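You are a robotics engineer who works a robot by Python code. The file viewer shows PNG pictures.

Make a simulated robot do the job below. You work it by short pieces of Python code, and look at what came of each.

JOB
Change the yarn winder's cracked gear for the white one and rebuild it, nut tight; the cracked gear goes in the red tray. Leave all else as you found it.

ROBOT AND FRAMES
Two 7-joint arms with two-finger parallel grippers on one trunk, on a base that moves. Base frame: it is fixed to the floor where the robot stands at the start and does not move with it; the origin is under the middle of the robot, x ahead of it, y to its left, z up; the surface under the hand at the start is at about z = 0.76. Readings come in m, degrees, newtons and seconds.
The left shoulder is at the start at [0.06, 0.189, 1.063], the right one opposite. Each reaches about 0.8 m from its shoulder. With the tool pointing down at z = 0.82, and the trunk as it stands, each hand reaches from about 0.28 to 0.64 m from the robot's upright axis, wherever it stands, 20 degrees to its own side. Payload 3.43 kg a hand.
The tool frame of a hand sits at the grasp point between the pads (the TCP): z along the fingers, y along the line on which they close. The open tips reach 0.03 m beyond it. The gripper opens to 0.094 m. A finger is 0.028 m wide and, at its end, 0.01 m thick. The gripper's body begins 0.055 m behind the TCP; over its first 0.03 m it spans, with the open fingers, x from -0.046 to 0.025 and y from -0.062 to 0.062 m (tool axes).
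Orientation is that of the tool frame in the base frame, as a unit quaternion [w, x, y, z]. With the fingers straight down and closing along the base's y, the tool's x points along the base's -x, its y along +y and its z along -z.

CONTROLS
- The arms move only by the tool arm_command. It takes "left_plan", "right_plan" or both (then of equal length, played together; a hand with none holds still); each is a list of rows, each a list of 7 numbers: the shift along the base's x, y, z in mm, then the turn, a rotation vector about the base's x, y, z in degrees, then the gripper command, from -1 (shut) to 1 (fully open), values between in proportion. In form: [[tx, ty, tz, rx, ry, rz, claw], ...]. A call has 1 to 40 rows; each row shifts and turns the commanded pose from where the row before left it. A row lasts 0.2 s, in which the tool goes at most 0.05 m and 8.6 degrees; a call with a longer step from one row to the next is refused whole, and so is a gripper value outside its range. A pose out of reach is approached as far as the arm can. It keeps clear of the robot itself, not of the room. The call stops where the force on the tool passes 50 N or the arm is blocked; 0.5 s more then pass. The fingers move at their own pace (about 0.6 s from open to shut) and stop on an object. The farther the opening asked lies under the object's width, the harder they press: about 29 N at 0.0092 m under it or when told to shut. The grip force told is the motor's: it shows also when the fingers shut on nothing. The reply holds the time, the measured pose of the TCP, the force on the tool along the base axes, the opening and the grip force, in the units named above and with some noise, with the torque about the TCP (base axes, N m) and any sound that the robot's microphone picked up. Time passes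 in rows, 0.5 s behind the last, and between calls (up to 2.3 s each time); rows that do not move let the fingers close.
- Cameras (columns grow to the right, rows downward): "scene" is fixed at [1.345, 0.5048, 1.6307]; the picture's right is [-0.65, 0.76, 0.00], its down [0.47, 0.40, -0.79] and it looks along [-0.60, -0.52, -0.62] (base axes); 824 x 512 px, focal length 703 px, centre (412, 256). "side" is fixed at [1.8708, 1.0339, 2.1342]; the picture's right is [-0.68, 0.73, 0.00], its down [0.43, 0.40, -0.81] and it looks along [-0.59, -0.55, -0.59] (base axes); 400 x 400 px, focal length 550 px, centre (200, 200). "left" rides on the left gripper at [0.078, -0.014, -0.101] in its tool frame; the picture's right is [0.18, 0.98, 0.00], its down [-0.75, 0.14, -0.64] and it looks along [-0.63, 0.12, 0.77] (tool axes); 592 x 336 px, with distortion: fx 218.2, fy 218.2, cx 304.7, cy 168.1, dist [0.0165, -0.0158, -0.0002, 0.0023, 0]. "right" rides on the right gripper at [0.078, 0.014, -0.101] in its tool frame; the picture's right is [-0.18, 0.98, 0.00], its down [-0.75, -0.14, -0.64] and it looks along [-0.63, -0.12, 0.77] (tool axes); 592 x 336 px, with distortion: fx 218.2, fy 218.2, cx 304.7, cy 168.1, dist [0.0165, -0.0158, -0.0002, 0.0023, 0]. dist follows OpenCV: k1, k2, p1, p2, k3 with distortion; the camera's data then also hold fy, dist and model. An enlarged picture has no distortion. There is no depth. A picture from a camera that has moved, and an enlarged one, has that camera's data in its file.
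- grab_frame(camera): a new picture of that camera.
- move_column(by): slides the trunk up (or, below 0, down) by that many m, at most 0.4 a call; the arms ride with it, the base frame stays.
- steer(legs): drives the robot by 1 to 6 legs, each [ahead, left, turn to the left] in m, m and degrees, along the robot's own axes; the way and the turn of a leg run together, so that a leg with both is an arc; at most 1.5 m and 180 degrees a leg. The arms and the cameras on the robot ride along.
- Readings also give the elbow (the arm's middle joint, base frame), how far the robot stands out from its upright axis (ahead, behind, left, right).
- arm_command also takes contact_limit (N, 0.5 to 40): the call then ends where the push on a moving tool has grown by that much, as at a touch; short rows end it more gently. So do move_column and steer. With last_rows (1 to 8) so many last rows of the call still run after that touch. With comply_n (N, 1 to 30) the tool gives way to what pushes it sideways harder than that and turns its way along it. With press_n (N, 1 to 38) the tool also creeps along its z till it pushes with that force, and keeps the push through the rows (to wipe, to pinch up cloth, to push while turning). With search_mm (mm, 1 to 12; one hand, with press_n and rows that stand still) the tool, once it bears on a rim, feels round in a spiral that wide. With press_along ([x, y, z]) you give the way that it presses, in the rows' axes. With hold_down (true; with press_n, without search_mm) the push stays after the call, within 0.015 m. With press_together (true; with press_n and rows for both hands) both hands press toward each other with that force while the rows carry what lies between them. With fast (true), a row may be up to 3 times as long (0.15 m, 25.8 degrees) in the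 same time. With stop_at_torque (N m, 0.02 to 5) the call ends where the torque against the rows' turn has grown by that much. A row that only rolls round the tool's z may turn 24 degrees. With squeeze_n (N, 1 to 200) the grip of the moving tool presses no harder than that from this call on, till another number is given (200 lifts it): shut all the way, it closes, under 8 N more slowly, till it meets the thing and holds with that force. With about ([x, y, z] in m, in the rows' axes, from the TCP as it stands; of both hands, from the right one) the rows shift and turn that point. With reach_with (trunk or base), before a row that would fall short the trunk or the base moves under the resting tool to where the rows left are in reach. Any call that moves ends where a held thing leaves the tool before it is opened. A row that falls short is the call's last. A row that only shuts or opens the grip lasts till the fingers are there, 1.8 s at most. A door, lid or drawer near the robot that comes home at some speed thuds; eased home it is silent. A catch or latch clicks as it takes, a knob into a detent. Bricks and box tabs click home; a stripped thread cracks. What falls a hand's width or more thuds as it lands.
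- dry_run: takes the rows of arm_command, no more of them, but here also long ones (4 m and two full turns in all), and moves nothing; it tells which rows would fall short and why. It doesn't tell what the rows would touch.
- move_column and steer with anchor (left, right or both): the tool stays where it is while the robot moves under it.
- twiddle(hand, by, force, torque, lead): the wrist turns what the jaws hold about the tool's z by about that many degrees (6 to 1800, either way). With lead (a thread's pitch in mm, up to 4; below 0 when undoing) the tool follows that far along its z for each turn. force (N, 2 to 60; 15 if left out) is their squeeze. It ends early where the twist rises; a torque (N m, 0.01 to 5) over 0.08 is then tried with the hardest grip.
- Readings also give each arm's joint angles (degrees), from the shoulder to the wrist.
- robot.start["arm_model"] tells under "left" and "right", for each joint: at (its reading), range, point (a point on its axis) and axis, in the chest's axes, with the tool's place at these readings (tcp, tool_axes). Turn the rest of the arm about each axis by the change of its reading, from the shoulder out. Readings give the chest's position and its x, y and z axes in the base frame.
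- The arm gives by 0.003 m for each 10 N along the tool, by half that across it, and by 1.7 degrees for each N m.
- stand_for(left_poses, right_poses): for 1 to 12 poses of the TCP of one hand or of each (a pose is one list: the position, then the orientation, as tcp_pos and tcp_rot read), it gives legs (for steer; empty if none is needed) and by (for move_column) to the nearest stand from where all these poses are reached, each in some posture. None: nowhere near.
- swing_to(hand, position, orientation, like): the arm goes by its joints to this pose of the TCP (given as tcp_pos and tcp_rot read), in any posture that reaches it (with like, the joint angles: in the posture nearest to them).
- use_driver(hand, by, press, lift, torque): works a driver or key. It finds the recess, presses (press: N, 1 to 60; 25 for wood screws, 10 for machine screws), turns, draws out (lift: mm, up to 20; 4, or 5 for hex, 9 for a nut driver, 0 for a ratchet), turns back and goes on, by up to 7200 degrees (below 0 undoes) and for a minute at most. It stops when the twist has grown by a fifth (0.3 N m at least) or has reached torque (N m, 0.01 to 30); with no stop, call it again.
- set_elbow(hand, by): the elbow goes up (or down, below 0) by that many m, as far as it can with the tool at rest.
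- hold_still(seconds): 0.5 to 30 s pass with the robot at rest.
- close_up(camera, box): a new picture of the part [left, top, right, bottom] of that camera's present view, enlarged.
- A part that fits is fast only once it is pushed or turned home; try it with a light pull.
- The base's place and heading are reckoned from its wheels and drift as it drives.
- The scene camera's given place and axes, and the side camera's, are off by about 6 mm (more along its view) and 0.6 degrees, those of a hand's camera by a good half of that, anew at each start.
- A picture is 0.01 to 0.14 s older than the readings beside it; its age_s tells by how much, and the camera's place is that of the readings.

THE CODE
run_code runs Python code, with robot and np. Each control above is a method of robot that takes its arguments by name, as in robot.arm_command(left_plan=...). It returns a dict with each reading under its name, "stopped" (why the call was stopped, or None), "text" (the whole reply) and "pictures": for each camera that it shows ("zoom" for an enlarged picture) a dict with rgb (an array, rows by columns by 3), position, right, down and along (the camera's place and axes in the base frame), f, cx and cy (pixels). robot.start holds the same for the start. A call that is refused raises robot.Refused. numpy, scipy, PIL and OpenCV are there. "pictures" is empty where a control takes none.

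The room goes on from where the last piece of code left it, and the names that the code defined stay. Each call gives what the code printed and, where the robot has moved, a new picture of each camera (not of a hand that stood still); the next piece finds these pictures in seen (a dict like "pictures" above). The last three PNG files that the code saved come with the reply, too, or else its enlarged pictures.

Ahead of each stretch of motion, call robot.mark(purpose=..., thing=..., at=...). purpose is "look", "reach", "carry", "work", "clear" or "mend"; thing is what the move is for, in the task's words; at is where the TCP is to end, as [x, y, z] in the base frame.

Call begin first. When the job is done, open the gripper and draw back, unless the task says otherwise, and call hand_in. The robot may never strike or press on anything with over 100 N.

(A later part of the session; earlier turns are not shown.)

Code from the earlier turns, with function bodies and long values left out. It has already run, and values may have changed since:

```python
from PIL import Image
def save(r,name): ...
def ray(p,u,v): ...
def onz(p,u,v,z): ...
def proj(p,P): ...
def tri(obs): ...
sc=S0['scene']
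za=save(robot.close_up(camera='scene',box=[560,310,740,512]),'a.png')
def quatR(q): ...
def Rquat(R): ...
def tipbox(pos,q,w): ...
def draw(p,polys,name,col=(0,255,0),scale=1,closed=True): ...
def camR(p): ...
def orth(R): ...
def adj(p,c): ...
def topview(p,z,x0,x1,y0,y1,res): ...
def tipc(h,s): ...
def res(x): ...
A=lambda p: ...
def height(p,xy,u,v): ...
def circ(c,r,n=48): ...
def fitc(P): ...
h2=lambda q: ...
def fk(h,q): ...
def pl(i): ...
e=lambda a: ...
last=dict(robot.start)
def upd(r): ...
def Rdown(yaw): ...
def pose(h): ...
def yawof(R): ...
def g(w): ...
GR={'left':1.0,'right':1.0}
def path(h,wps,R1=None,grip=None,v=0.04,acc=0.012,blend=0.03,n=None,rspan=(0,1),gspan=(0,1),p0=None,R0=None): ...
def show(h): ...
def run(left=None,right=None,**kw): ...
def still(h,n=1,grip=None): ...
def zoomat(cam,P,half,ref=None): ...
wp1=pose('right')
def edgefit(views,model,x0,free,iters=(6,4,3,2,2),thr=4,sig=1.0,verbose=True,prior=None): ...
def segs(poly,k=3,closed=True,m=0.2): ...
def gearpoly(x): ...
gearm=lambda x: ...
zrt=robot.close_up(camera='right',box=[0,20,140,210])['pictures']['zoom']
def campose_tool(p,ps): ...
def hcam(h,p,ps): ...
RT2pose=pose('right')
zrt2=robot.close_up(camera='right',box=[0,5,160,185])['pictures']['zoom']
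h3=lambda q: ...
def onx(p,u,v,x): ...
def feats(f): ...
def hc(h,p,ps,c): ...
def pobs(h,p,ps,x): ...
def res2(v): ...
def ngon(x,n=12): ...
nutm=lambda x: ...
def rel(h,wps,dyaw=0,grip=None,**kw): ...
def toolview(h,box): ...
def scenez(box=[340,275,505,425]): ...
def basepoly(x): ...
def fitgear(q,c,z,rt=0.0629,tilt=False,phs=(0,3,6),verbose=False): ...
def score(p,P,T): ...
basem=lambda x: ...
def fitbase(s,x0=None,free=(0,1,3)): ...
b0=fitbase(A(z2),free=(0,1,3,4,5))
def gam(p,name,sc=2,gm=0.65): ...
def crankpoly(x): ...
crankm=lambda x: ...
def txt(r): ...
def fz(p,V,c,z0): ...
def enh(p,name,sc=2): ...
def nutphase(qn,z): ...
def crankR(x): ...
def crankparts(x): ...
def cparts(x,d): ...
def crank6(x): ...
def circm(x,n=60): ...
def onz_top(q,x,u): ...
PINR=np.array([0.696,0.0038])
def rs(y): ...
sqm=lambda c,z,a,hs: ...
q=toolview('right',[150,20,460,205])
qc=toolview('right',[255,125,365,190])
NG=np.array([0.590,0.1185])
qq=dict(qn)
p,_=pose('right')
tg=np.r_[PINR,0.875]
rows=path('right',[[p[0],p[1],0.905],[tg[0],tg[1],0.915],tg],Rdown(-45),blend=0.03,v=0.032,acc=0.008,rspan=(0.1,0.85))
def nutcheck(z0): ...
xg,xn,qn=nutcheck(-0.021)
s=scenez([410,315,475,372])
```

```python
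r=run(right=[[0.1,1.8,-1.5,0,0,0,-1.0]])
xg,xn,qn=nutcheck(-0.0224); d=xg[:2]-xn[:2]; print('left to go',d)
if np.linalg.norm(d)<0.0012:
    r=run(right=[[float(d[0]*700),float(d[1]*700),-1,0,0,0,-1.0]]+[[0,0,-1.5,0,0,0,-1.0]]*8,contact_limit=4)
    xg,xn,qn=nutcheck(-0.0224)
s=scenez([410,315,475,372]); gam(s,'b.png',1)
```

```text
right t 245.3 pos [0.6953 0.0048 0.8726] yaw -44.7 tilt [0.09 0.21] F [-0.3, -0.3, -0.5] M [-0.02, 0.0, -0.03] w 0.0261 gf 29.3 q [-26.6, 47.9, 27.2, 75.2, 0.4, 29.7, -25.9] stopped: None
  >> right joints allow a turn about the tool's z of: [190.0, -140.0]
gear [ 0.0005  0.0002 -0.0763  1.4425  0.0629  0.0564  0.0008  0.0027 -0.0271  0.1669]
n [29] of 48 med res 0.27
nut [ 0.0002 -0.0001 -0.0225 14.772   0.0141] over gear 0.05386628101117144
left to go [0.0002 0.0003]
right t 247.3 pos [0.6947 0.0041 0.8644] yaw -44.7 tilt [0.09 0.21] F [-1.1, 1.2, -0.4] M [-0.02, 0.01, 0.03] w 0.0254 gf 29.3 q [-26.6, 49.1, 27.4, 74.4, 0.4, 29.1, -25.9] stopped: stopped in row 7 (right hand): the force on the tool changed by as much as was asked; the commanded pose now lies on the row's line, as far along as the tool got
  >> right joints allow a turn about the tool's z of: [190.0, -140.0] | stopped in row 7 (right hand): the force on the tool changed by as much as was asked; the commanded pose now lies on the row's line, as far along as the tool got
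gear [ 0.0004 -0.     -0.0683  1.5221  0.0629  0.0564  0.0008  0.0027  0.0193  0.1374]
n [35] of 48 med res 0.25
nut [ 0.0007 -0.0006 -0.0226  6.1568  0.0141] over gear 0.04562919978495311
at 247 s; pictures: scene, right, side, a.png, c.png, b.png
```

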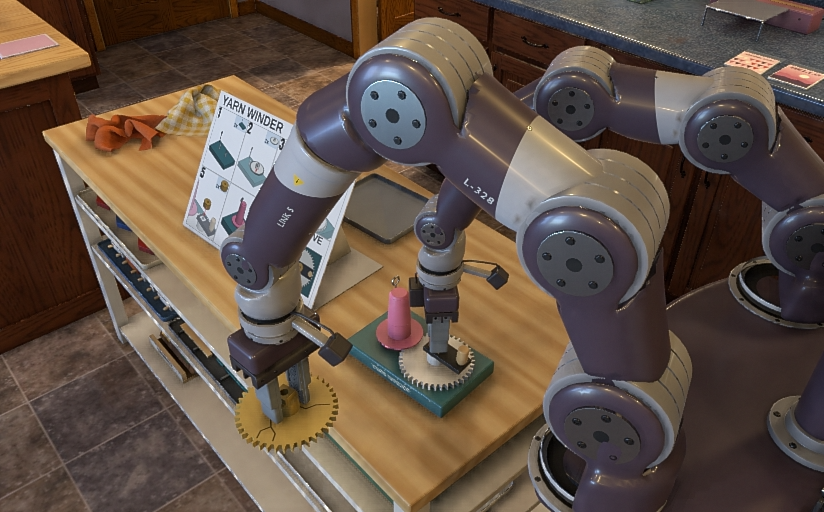

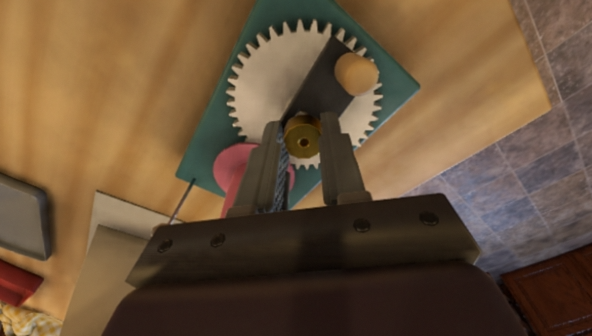

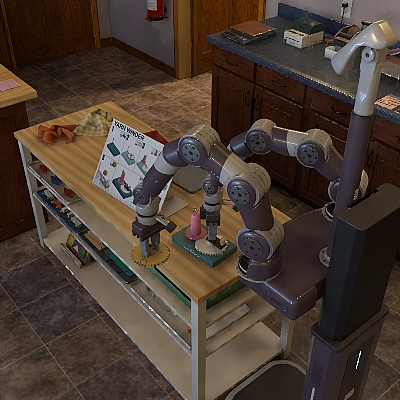

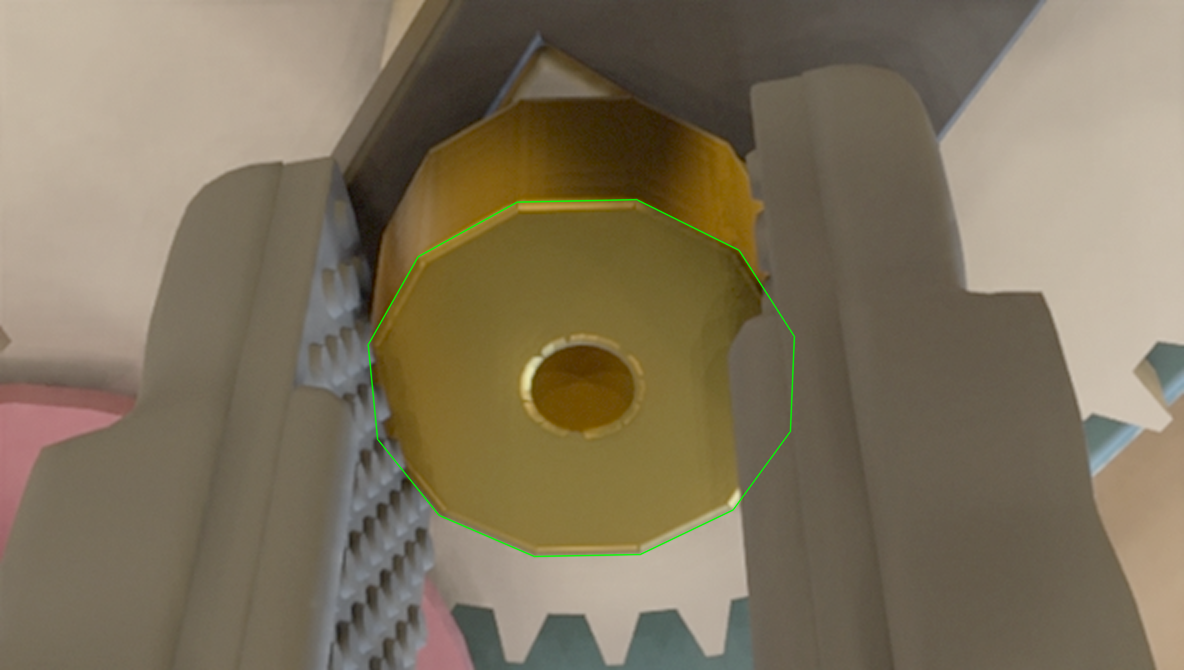

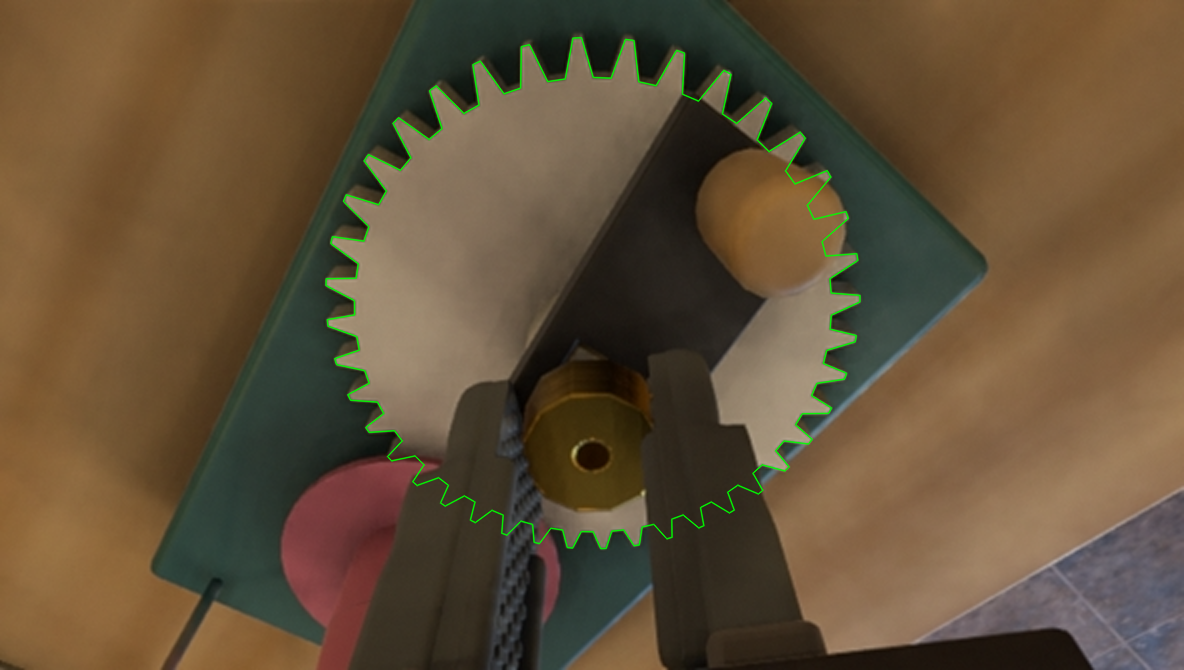

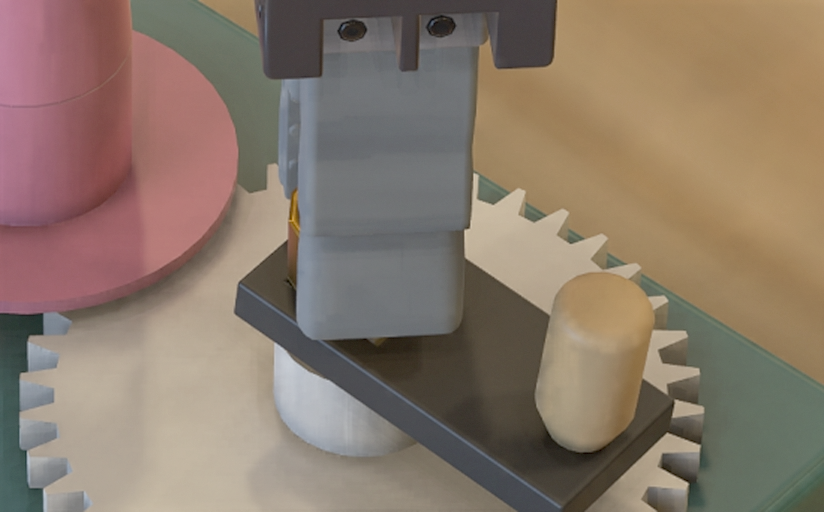

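```python
robot.mark(purpose='work',thing='nut',at=[0.696,0.004,0.861])
angs=[4,8,12,14,14,14,14,14,14,14,14,12,8,4]
r=run(right=[[0,0,0,0,0,-a,-1.0] for a in angs],press_n=3,stop_at_torque=0.2)
xg,xn,qn=nutcheck(-0.0224)
s=scenez([410,315,475,372]); gam(s,'b.png',1); print(fitbase(scenez(),b0))
```

```text
right t 250.4 pos [0.6953 0.0033 0.8642] yaw 155.3 tilt [ 0.34 -0.07] F [5.4, -0.2, 1.3] M [0.06, -0.04, 0.05] w 0.0254 gf 28.8 q [-26.6, 49.0, 27.7, 74.1, 0.5, 28.9, 134.1] stopped: None
  >> right joints allow a turn about the tool's z of: [30.0, -300.0]
gear [-0.0003  0.0005 -0.0677  1.3373  0.0629  0.0564  0.0008  0.0027 -0.0451 -0.1793]
n [39] of 48 med res 0.30
nut [-0.0016  0.0011 -0.0251 26.1658  0.0141] over gear 0.042592886639688195
n [46] of 56 med res 0.22
[ 0.6882 -0.0409  0.785  -1.6933  0.0683  0.1089]
at 250 s; pictures: scene, right, side, a.png, c.png, b.png
```

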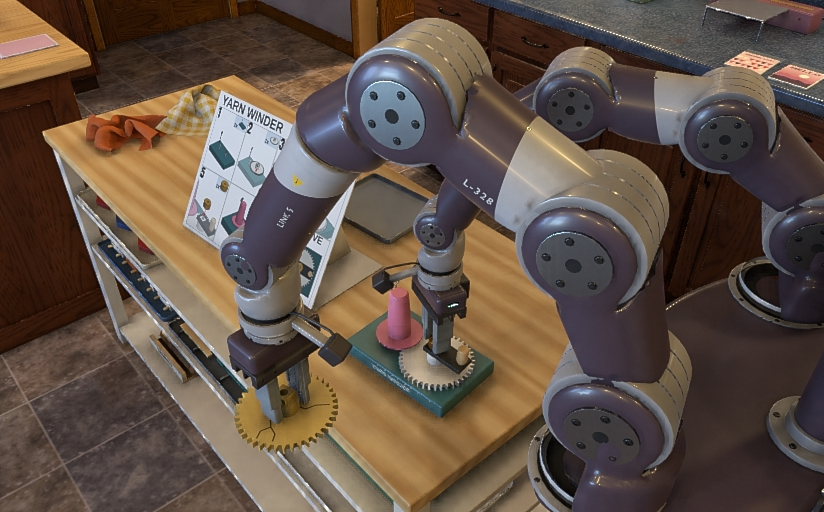

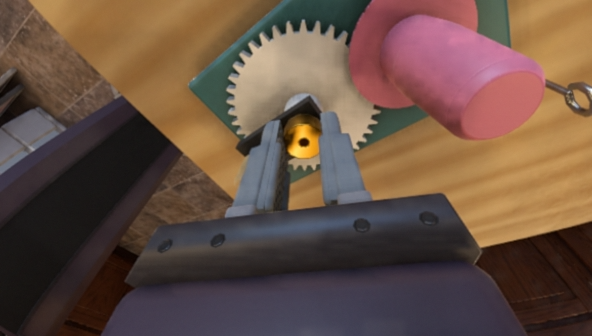

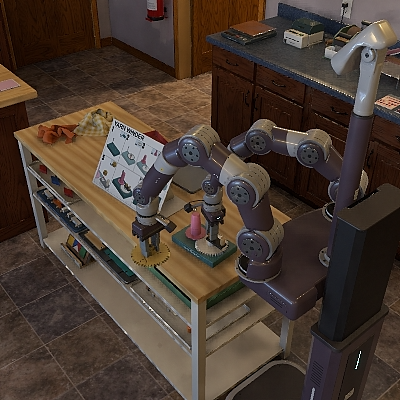

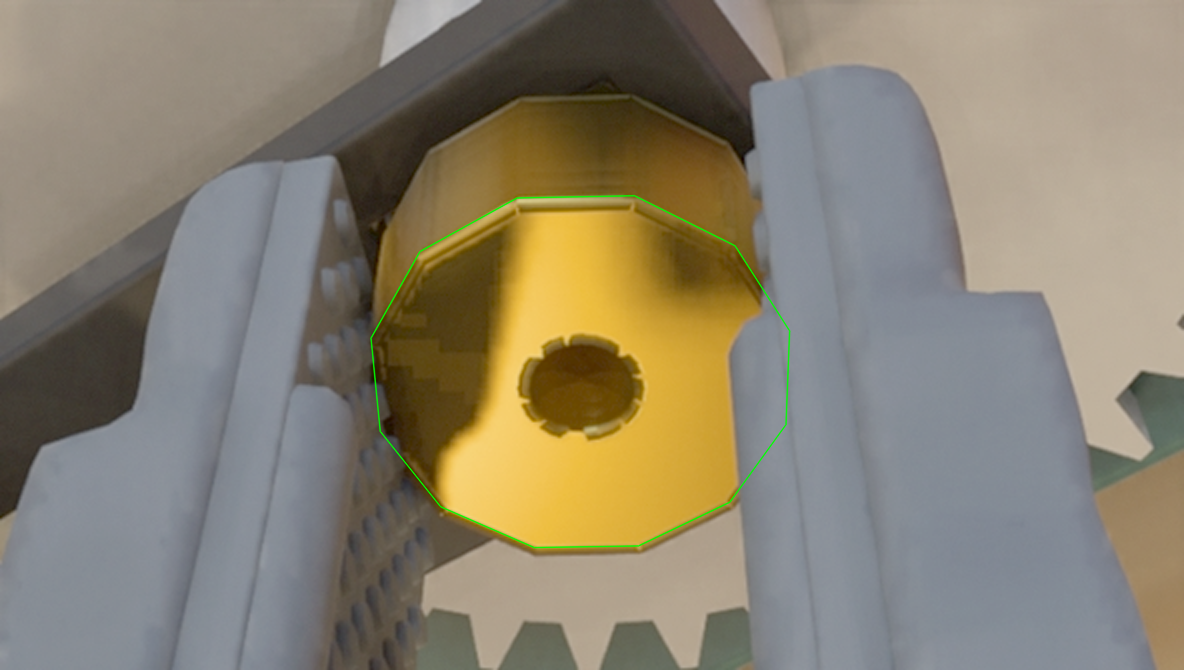

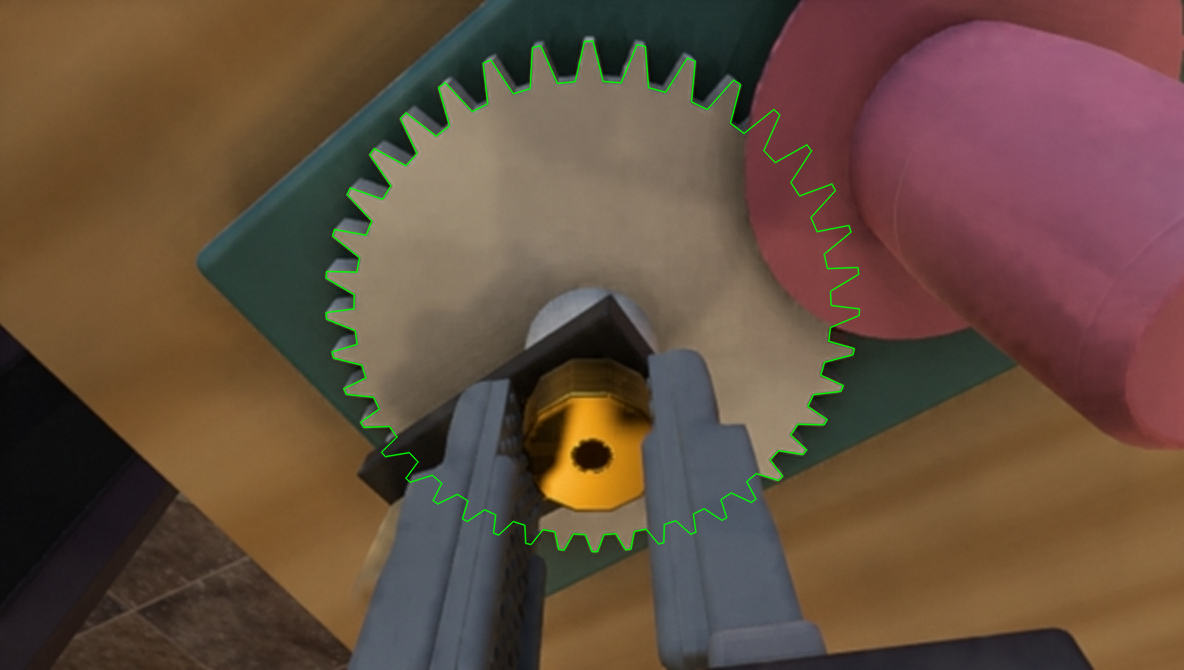

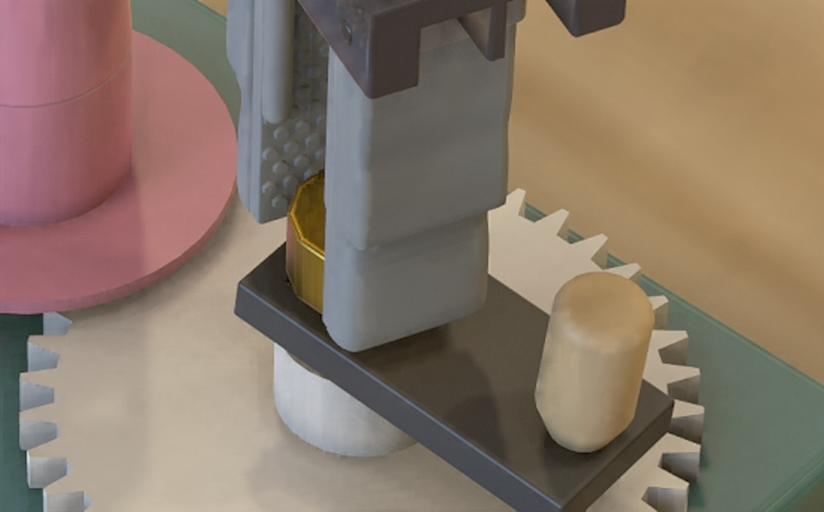

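```python
robot.mark(purpose='work',thing='nut',at=[0.696,0.004,0.861])
r=upd(robot.twiddle(hand='right',by=1500,force=15,torque=0.25,lead=1.0)); show('right'); txt(r); GR['right']=g(last['right_gripper_width'])
xg,xn,qn=nutcheck(-0.0224)
s=scenez([410,315,475,372]); gam(s,'b.png',1); print(fitbase(scenez(),b0))
```

```text
right t 324.8 pos [0.6962 0.0036 0.8637] yaw -54.8 tilt [-0.46  0.11] F [0.1, -0.6, 0.2] M [0.02, -0.01, 0.03] w 0.0402 gf 0.0 q [-26.9, 48.5, 29.6, 72.1, -0.5, 29.9, -14.8] stopped: the twist at the wrist rose to the torque asked for
['t: 324.8', 'fingers rolled: 913.0', 'strokes: 9', 'stopped: the twist at the wrist rose to the torque asked for']
gear [-0.0007  0.0007 -0.0665  1.4029  0.0629  0.0564  0.0008  0.0027 -0.0094  0.1565]
n [44] of 48 med res 0.19
nut [-0.0003  0.0002 -0.0239  6.1635  0.0141] over gear 0.042585504086941416
n [46] of 56 med res 0.04
[ 0.6881 -0.041   0.785  -1.7084  0.0683  0.1089]
at 325 s; pictures: scene, right, side, a.png, c.png, b.png
```

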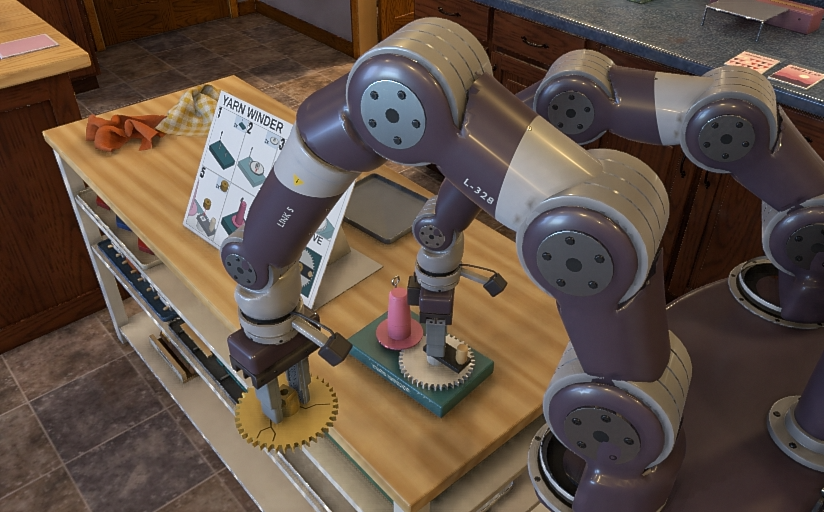

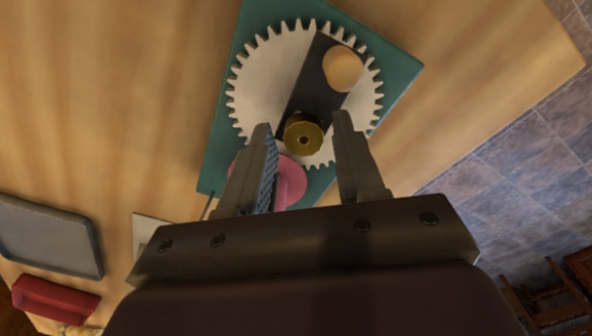

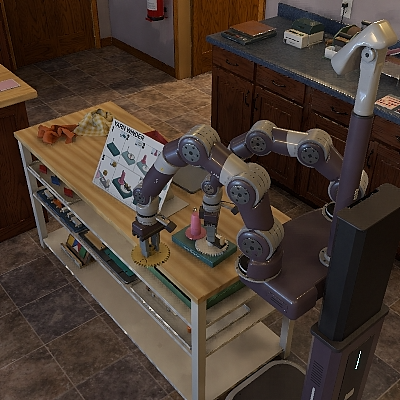

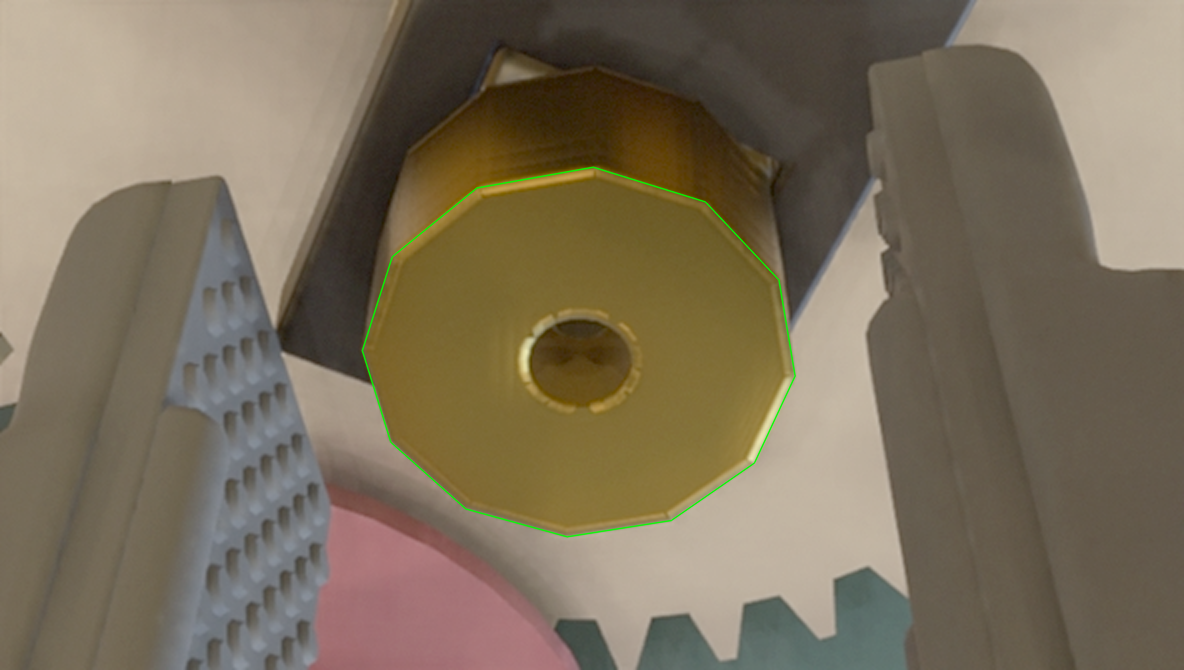

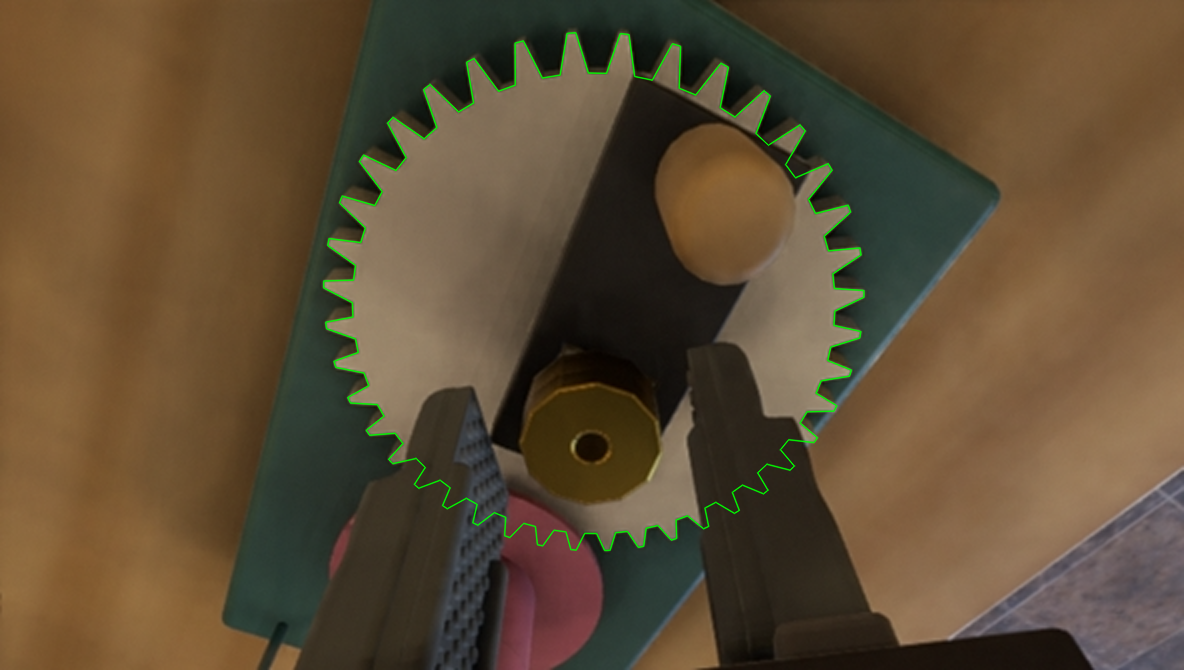

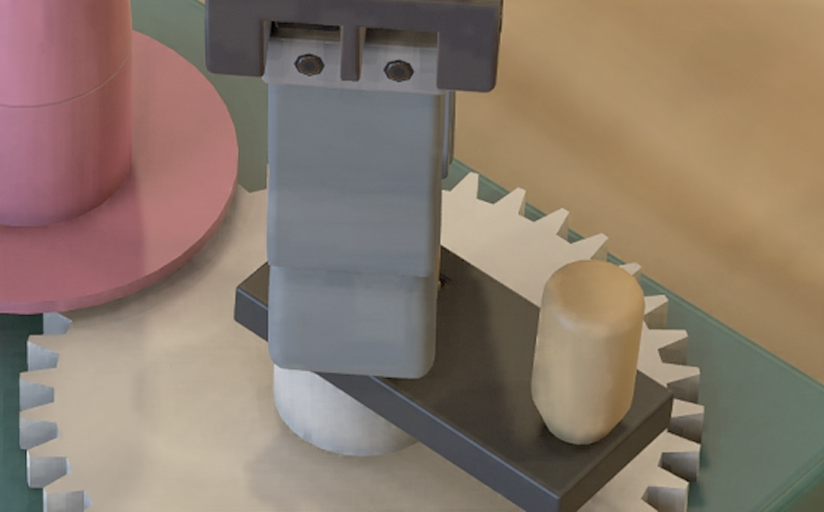

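```python
robot.mark(purpose='work',thing='nut',at=[0.696,0.004,0.861])
r=run(right=[[-0.4,0.4,-2.6,0,0,1,g(0.033)],[0,0,0,0,0,0,-1.0]])
r=run(right=[[0,0,0,0,0,-a,-1.0] for a in (2,3,3,3,3,3,3)],stop_at_torque=0.36)
xg,xn,qn=nutcheck(-0.0213); print(fitbase(scenez(),b0))
```

```text
right t 325.4 pos [0.6957 0.0036 0.8617] yaw -53.7 tilt [-0.31  0.16] F [1.2, 0.7, 3.3] M [0.01, -0.03, -0.01] w 0.026 gf 28.9 q [-26.8, 48.6, 29.6, 72.1, -0.5, 29.8, -15.9] stopped: None
  >> right joints allow a turn about the tool's z of: [180.0, -150.0]
right t 326.3 pos [0.6956 0.0037 0.8616] yaw -54.5 tilt [-0.25  0.26] F [-0.5, 1.2, -0.7] M [0.04, -0.01, 0.01] w 0.0261 gf 28.6 q [-26.8, 48.6, 29.6, 72.0, -0.4, 30.0, -15.1] stopped: stopped in row 3 (right hand): the torque grew by the amount asked; the commanded pose is now the measured one
  >> right joints allow a turn about the tool's z of: [180.0, -150.0] | stopped in row 3 (right hand): the torque grew by the amount asked; the commanded pose is now the measured one
gear [-0.0001  0.0002 -0.0658  1.4476  0.0629  0.0564  0.0008  0.0027 -0.0198  0.0023]
n [35] of 48 med res 0.17
nut [ 0.0001 -0.0002 -0.023   5.7361  0.0141] over gear 0.042793086607154654
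n [45] of 56 med res 0.18
[ 0.6881 -0.041   0.785  -1.6905  0.0683  0.1089]
at 326 s; pictures: scene, right, side, a.png, c.png
```

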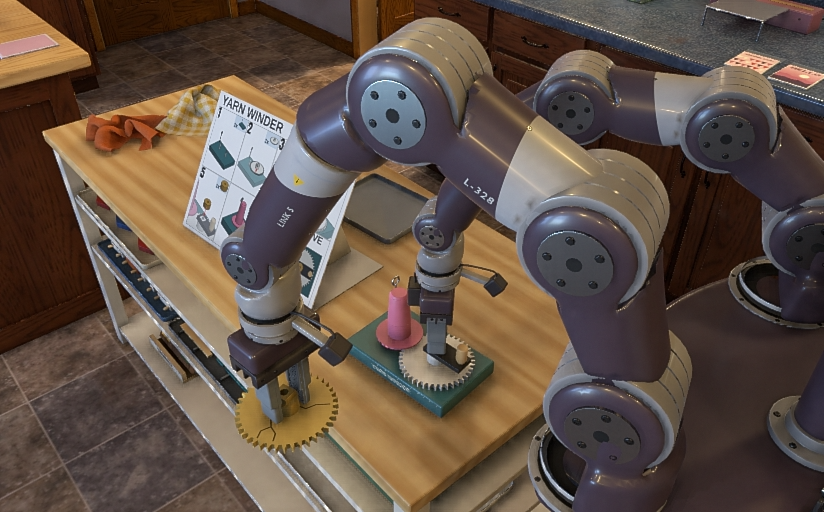

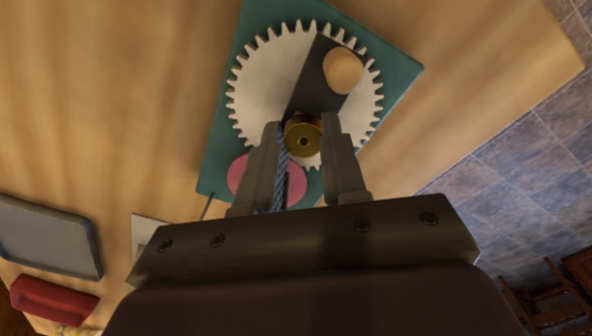

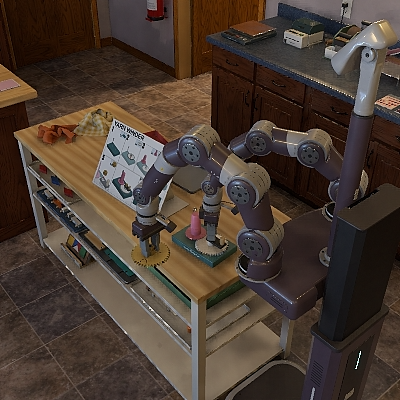

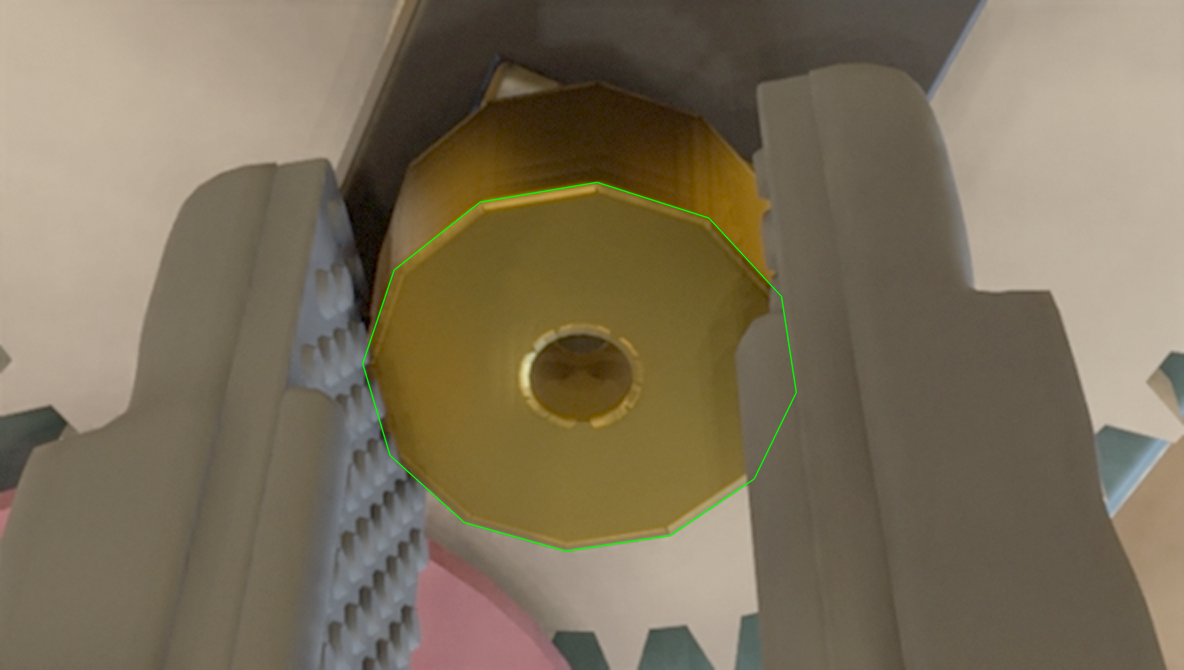

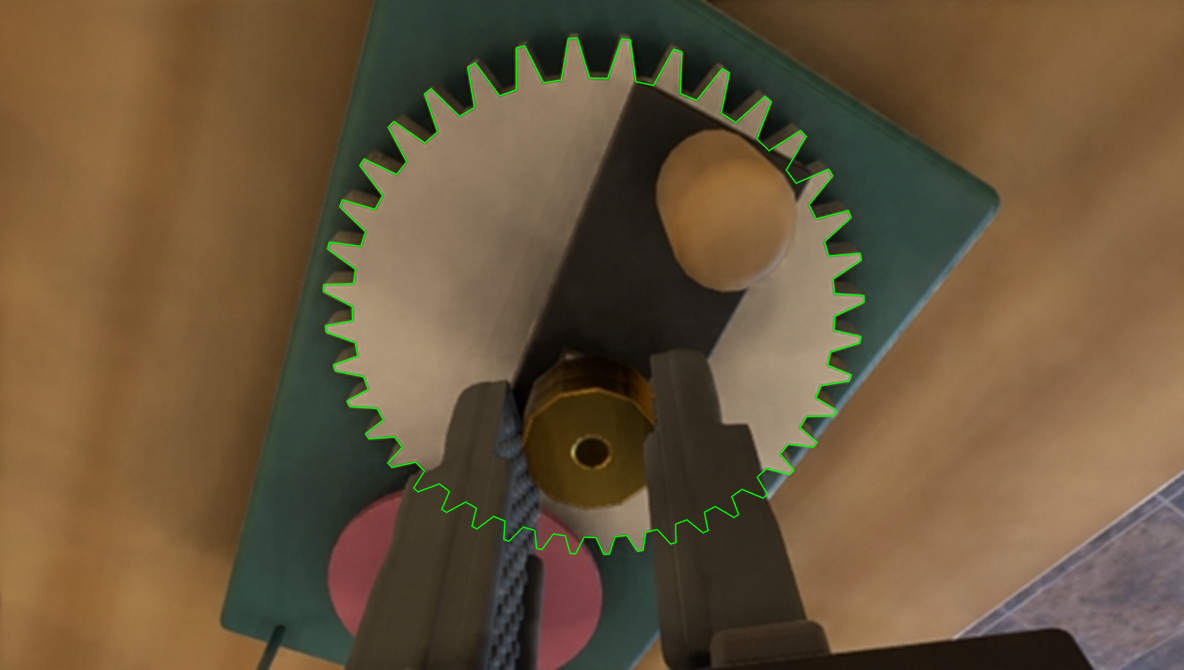

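```python
p,_=pose('right')
robot.mark(purpose='clear',thing='nut',at=[0.53,0.16,1.03])
r=run(right=still('right',1,g(0.046)))
rows=path('right',[[p[0],p[1],0.96],[0.53,0.16,1.03]],Rdown(-97),1.0,blend=0.05,v=0.04,acc=0.01,rspan=(0.25,1),gspan=(0.3,0.9))
print(len(rows),robot.dry_run(right_plan=rows)['text'])
r=run(right=rows)
s=scenez([345,270,500,420]); gam(s,'b.png',2)
s=scenez([400,305,485,380]); gw=fitgear(scenez([365,295,485,400]),(0.6874,-0.002),0.793); print(gw); gam(s,'c.png',1)
t2=hcam('right',zrt2,RT2pose); t1=hcam('right',zrt,wp1)
print('rim',tri([(t2,232,72),(t1,*h2((235,122)))]),tri([(t2,339,306),(t1,*h2((574,629)))]),tri([(t2,85,283),(t1,*h2((5,584)))]))
print('foot',onz(t2,268,68,0.758),onz(t2,360,283,0.758),onz(t2,127,263,0.760))
Image.fromarray(topview(t2,0.795,0.15,0.55,-0.95,-0.45,0.0007)).save('a.png')
```

```text
right t 326.8 pos [0.6958 0.0032 0.8617] yaw -54.4 tilt [-0.36  0.31] F [-0.5, -0.3, -0.6] M [0.0, 0.01, 0.0] w 0.046 gf 0.0 q [-26.9, 48.7, 29.5, 71.9, -0.5, 30.2, -15.1] stopped: None
  >> right joints allow a turn about the tool's z of: [180.0, -150.0]
12 every row is in reach
right t 329.7 pos [0.5306 0.1612 1.0301] yaw -97.0 tilt [0.1  0.24] F [-0.3, 0.1, -0.5] M [-0.04, -0.01, -0.03] w 0.0942 gf 0.1 q [-3.7, -3.7, 35.6, 119.8, 0.0, 28.4, 3.8] stopped: None
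  >> right joints allow a turn about the tool's z of: [160.0, -170.0]
[ 0.6873 -0.0014  0.793   1.1405  0.0629  0.0564  0.0008  0.0027  0.      0.    ]
rim (array([ 0.2935, -0.5879,  0.808 ]), [0.0001, 0.0001]) (array([ 0.4462, -0.6556,  0.7964]), [0.0003, 0.0003]) (array([ 0.3871, -0.8366,  0.7936]), [0.0011, 0.0011])
foot [ 0.2928 -0.6097  0.758 ] [ 0.45   -0.6623  0.758 ] [ 0.3883 -0.8425  0.76  ]
at 330 s; pictures: scene, right, side, b.png, c.png, a.png
```

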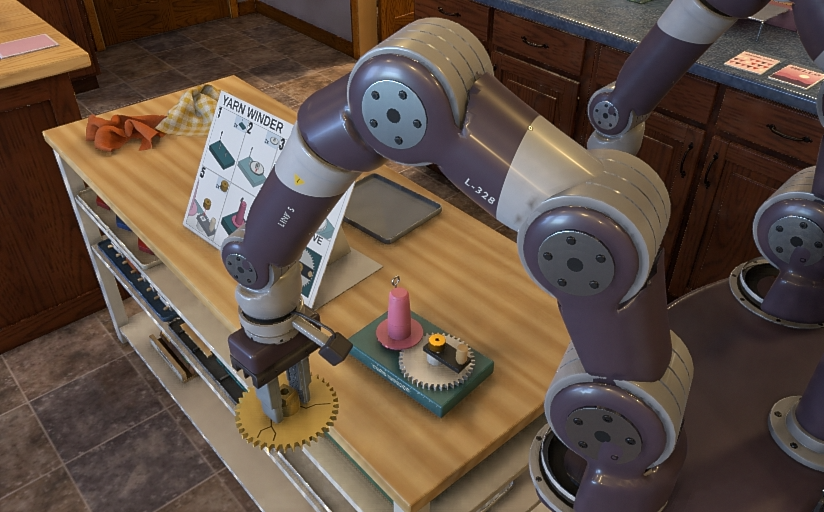

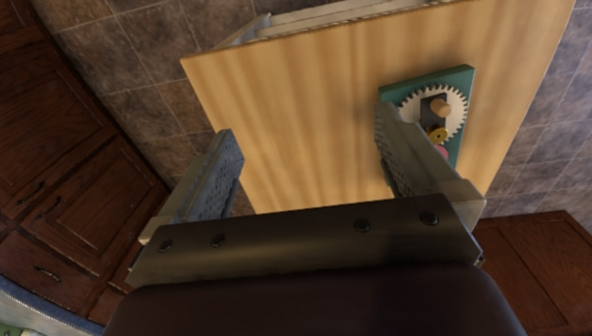

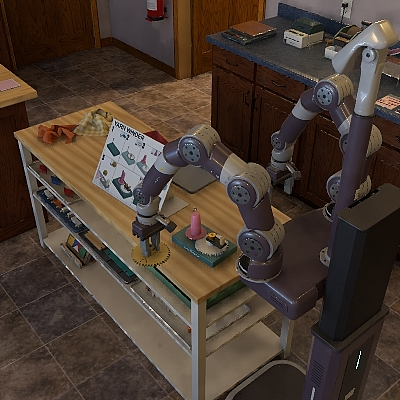

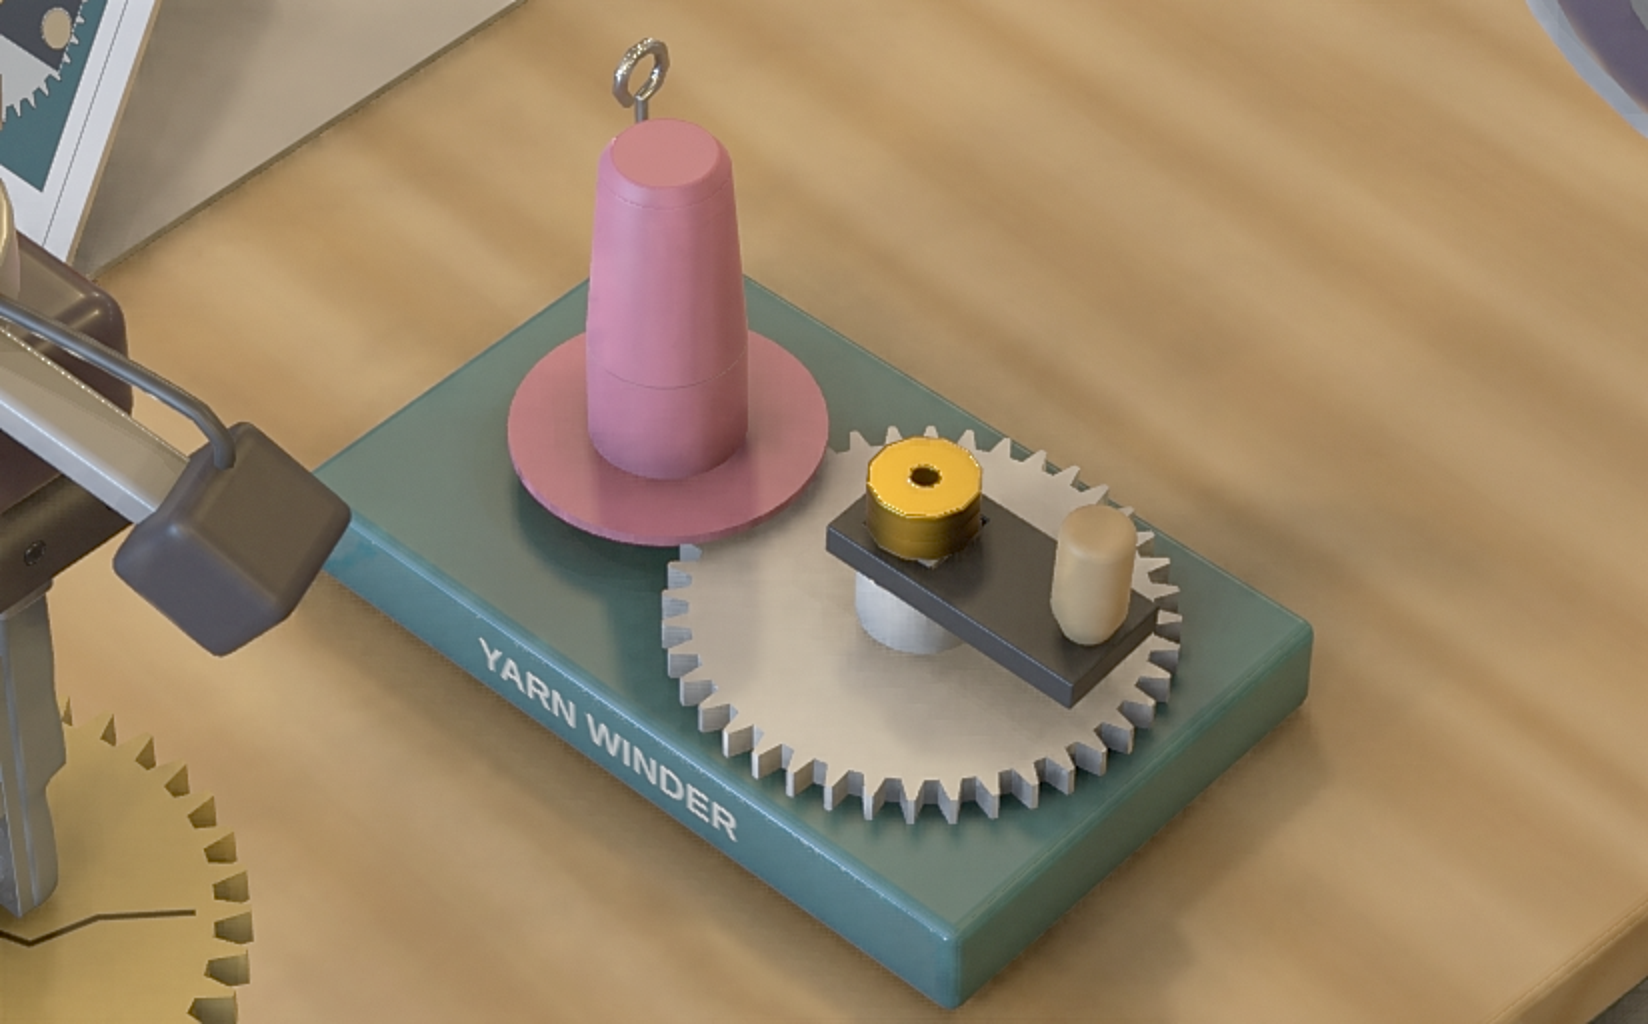

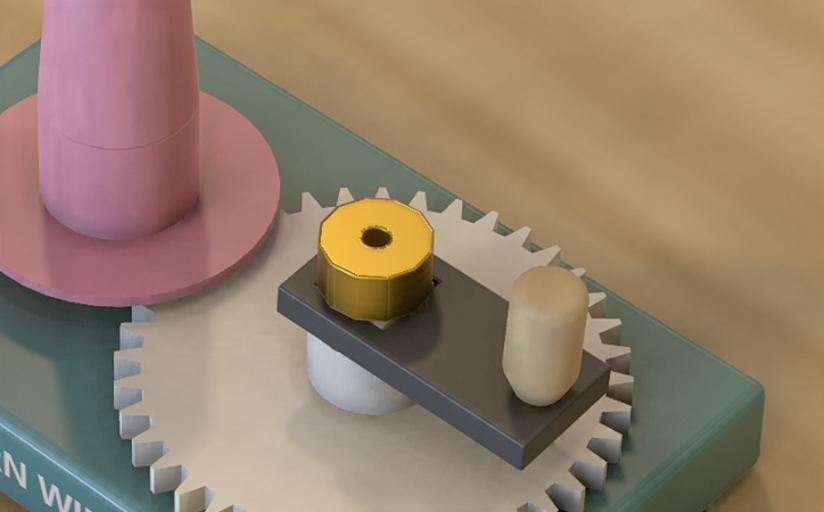

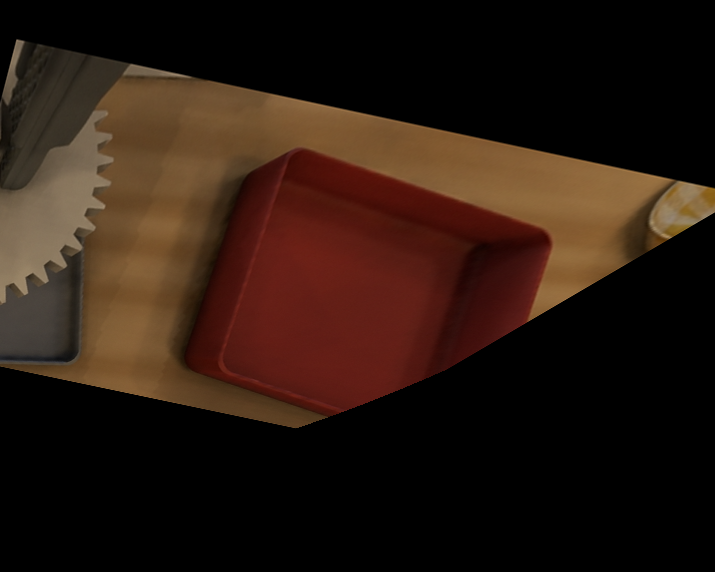

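```python
Aw=np.array([0.3345,0.209]); lv=np.array([0.9914,-0.1305]); fv=np.array([-0.1305,-0.9914])
for nm,P in [('toe kick',onz(A(za),500,10,0)),('toe kick',onz(A(za),824,195,0)),('kick far',onz(A(sc),430,165,0)),('counter',onz(A(sc),824,112,0.9)),('counter',onz(A(sc),600,35,0.9))]:
    print(nm,P,'lateral',round((P[:2]-Aw)@lv,3),'fwd',round((P[:2]-Aw)@fv,3))
TR=np.array([0.338,-0.721]); print('tray',(TR-Aw)@lv,(TR-Aw)@fv)
print(last['robot x, y, heading'],last['stands out'])
zz=robot.close_up(camera='right',box=[0,20,260,290])['pictures']['zoom']; gam(zz,'a.png',gm=0.5)
```

```text
toe kick [-0.6637  0.0334 -0.    ] lateral -0.967 fwd 0.304
toe kick [-0.6017  0.4736  0.    ] lateral -0.963 fwd -0.14
kick far [-0.8715 -1.2874  0.    ] lateral -1.0 fwd 1.641
counter [-0.462   0.2407  0.9   ] lateral -0.794 fwd 0.073
counter [-0.5692 -0.4115  0.9   ] lateral -0.815 fwd 0.733
tray 0.1248349 0.9215452499999999
[0.7381, 0.4658, -96.9] [0.454, 0.247, 0.372, 0.258]
at 330 s; pictures: a.png
```

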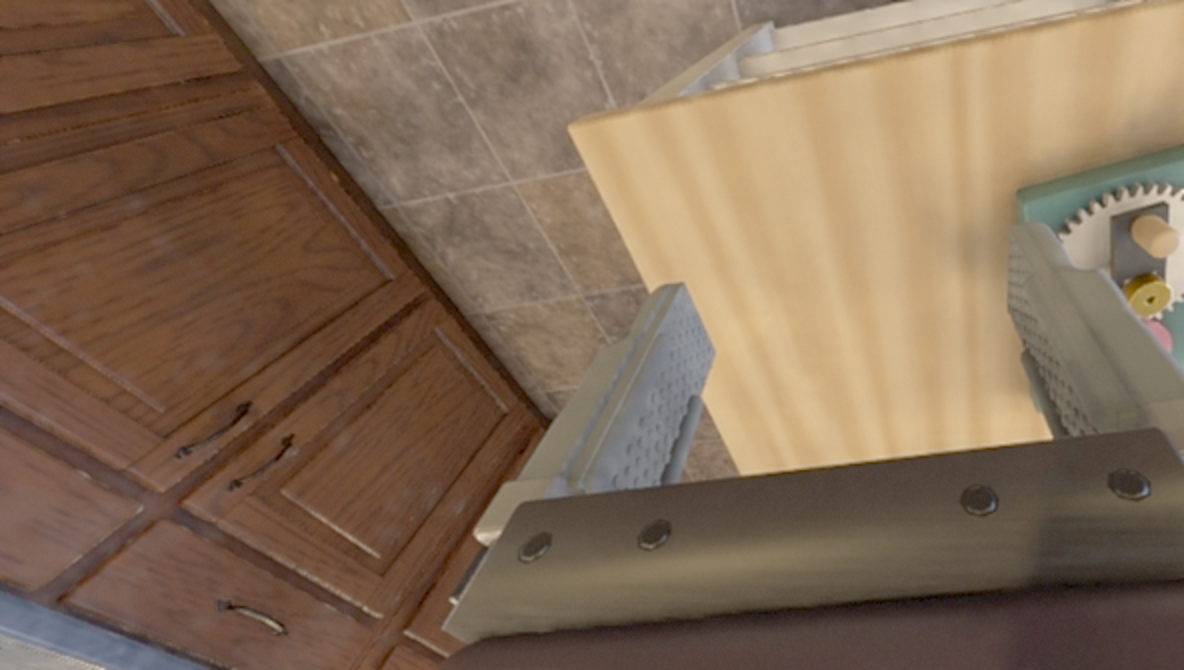

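```python
robot.mark(purpose='carry',thing='cracked gear',at=[0.347,-0.715,0.80])
r=upd(robot.steer(legs=[[-0.015,-0.71,0],[0.85,0,0]])); print(r['text'],r['stopped'])
zt_=robot.close_up(camera='left',box=[330,0,592,220])['pictures']['zoom']; gam(zt_,'a.png')
```

```text
t: 338.2
left_tcp_pos: [0.2052, -0.732, 1.0004]
left_tcp_rot: [-0.001, 0.721, 0.693, 0.0]
left_contact_force: [0.0, 0.1, -1.0]
left_moment: [-0.03, 0.0, -0.03]
left_gripper_width: 0.0304
left_grip_force: 28.4
left_joint angles: [21.3, 16.7, 32.2, 97.7, 0.1, 33.4, -16.6]
left_elbow: [0.1646, -0.5579, 1.4135]
right_tcp_pos: [-0.2742, -0.5932, 1.0305]
right_tcp_rot: [-0.002, 0.75, 0.661, 0.0]
right_contact_force: [0.5, -0.2, 0.7]
right_moment: [-0.03, 0.01, 0.04]
right_gripper_width: 0.0942
right_grip_force: 0.1
right_joint angles: [-3.7, -3.6, 35.5, 119.6, -0.1, 28.5, 3.9]
right_elbow: [-0.2655, -0.4321, 1.4585]
trunk travel left (down, up): [-0.754, 0.236]
robot x, y, heading: [-0.0664, -0.2939, -97.2]
stands out: [0.455, 0.251, 0.372, 0.258]
chest position: [-0.0635, -0.2948, 1.1823]
chest axes: [[-0.1234, -0.9924, -0.0017], [0.9924, -0.1234, -0.0005], [0.0003, -0.0017, 1.0]] None
at 338 s; pictures: scene, right, left, side, a.png
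```

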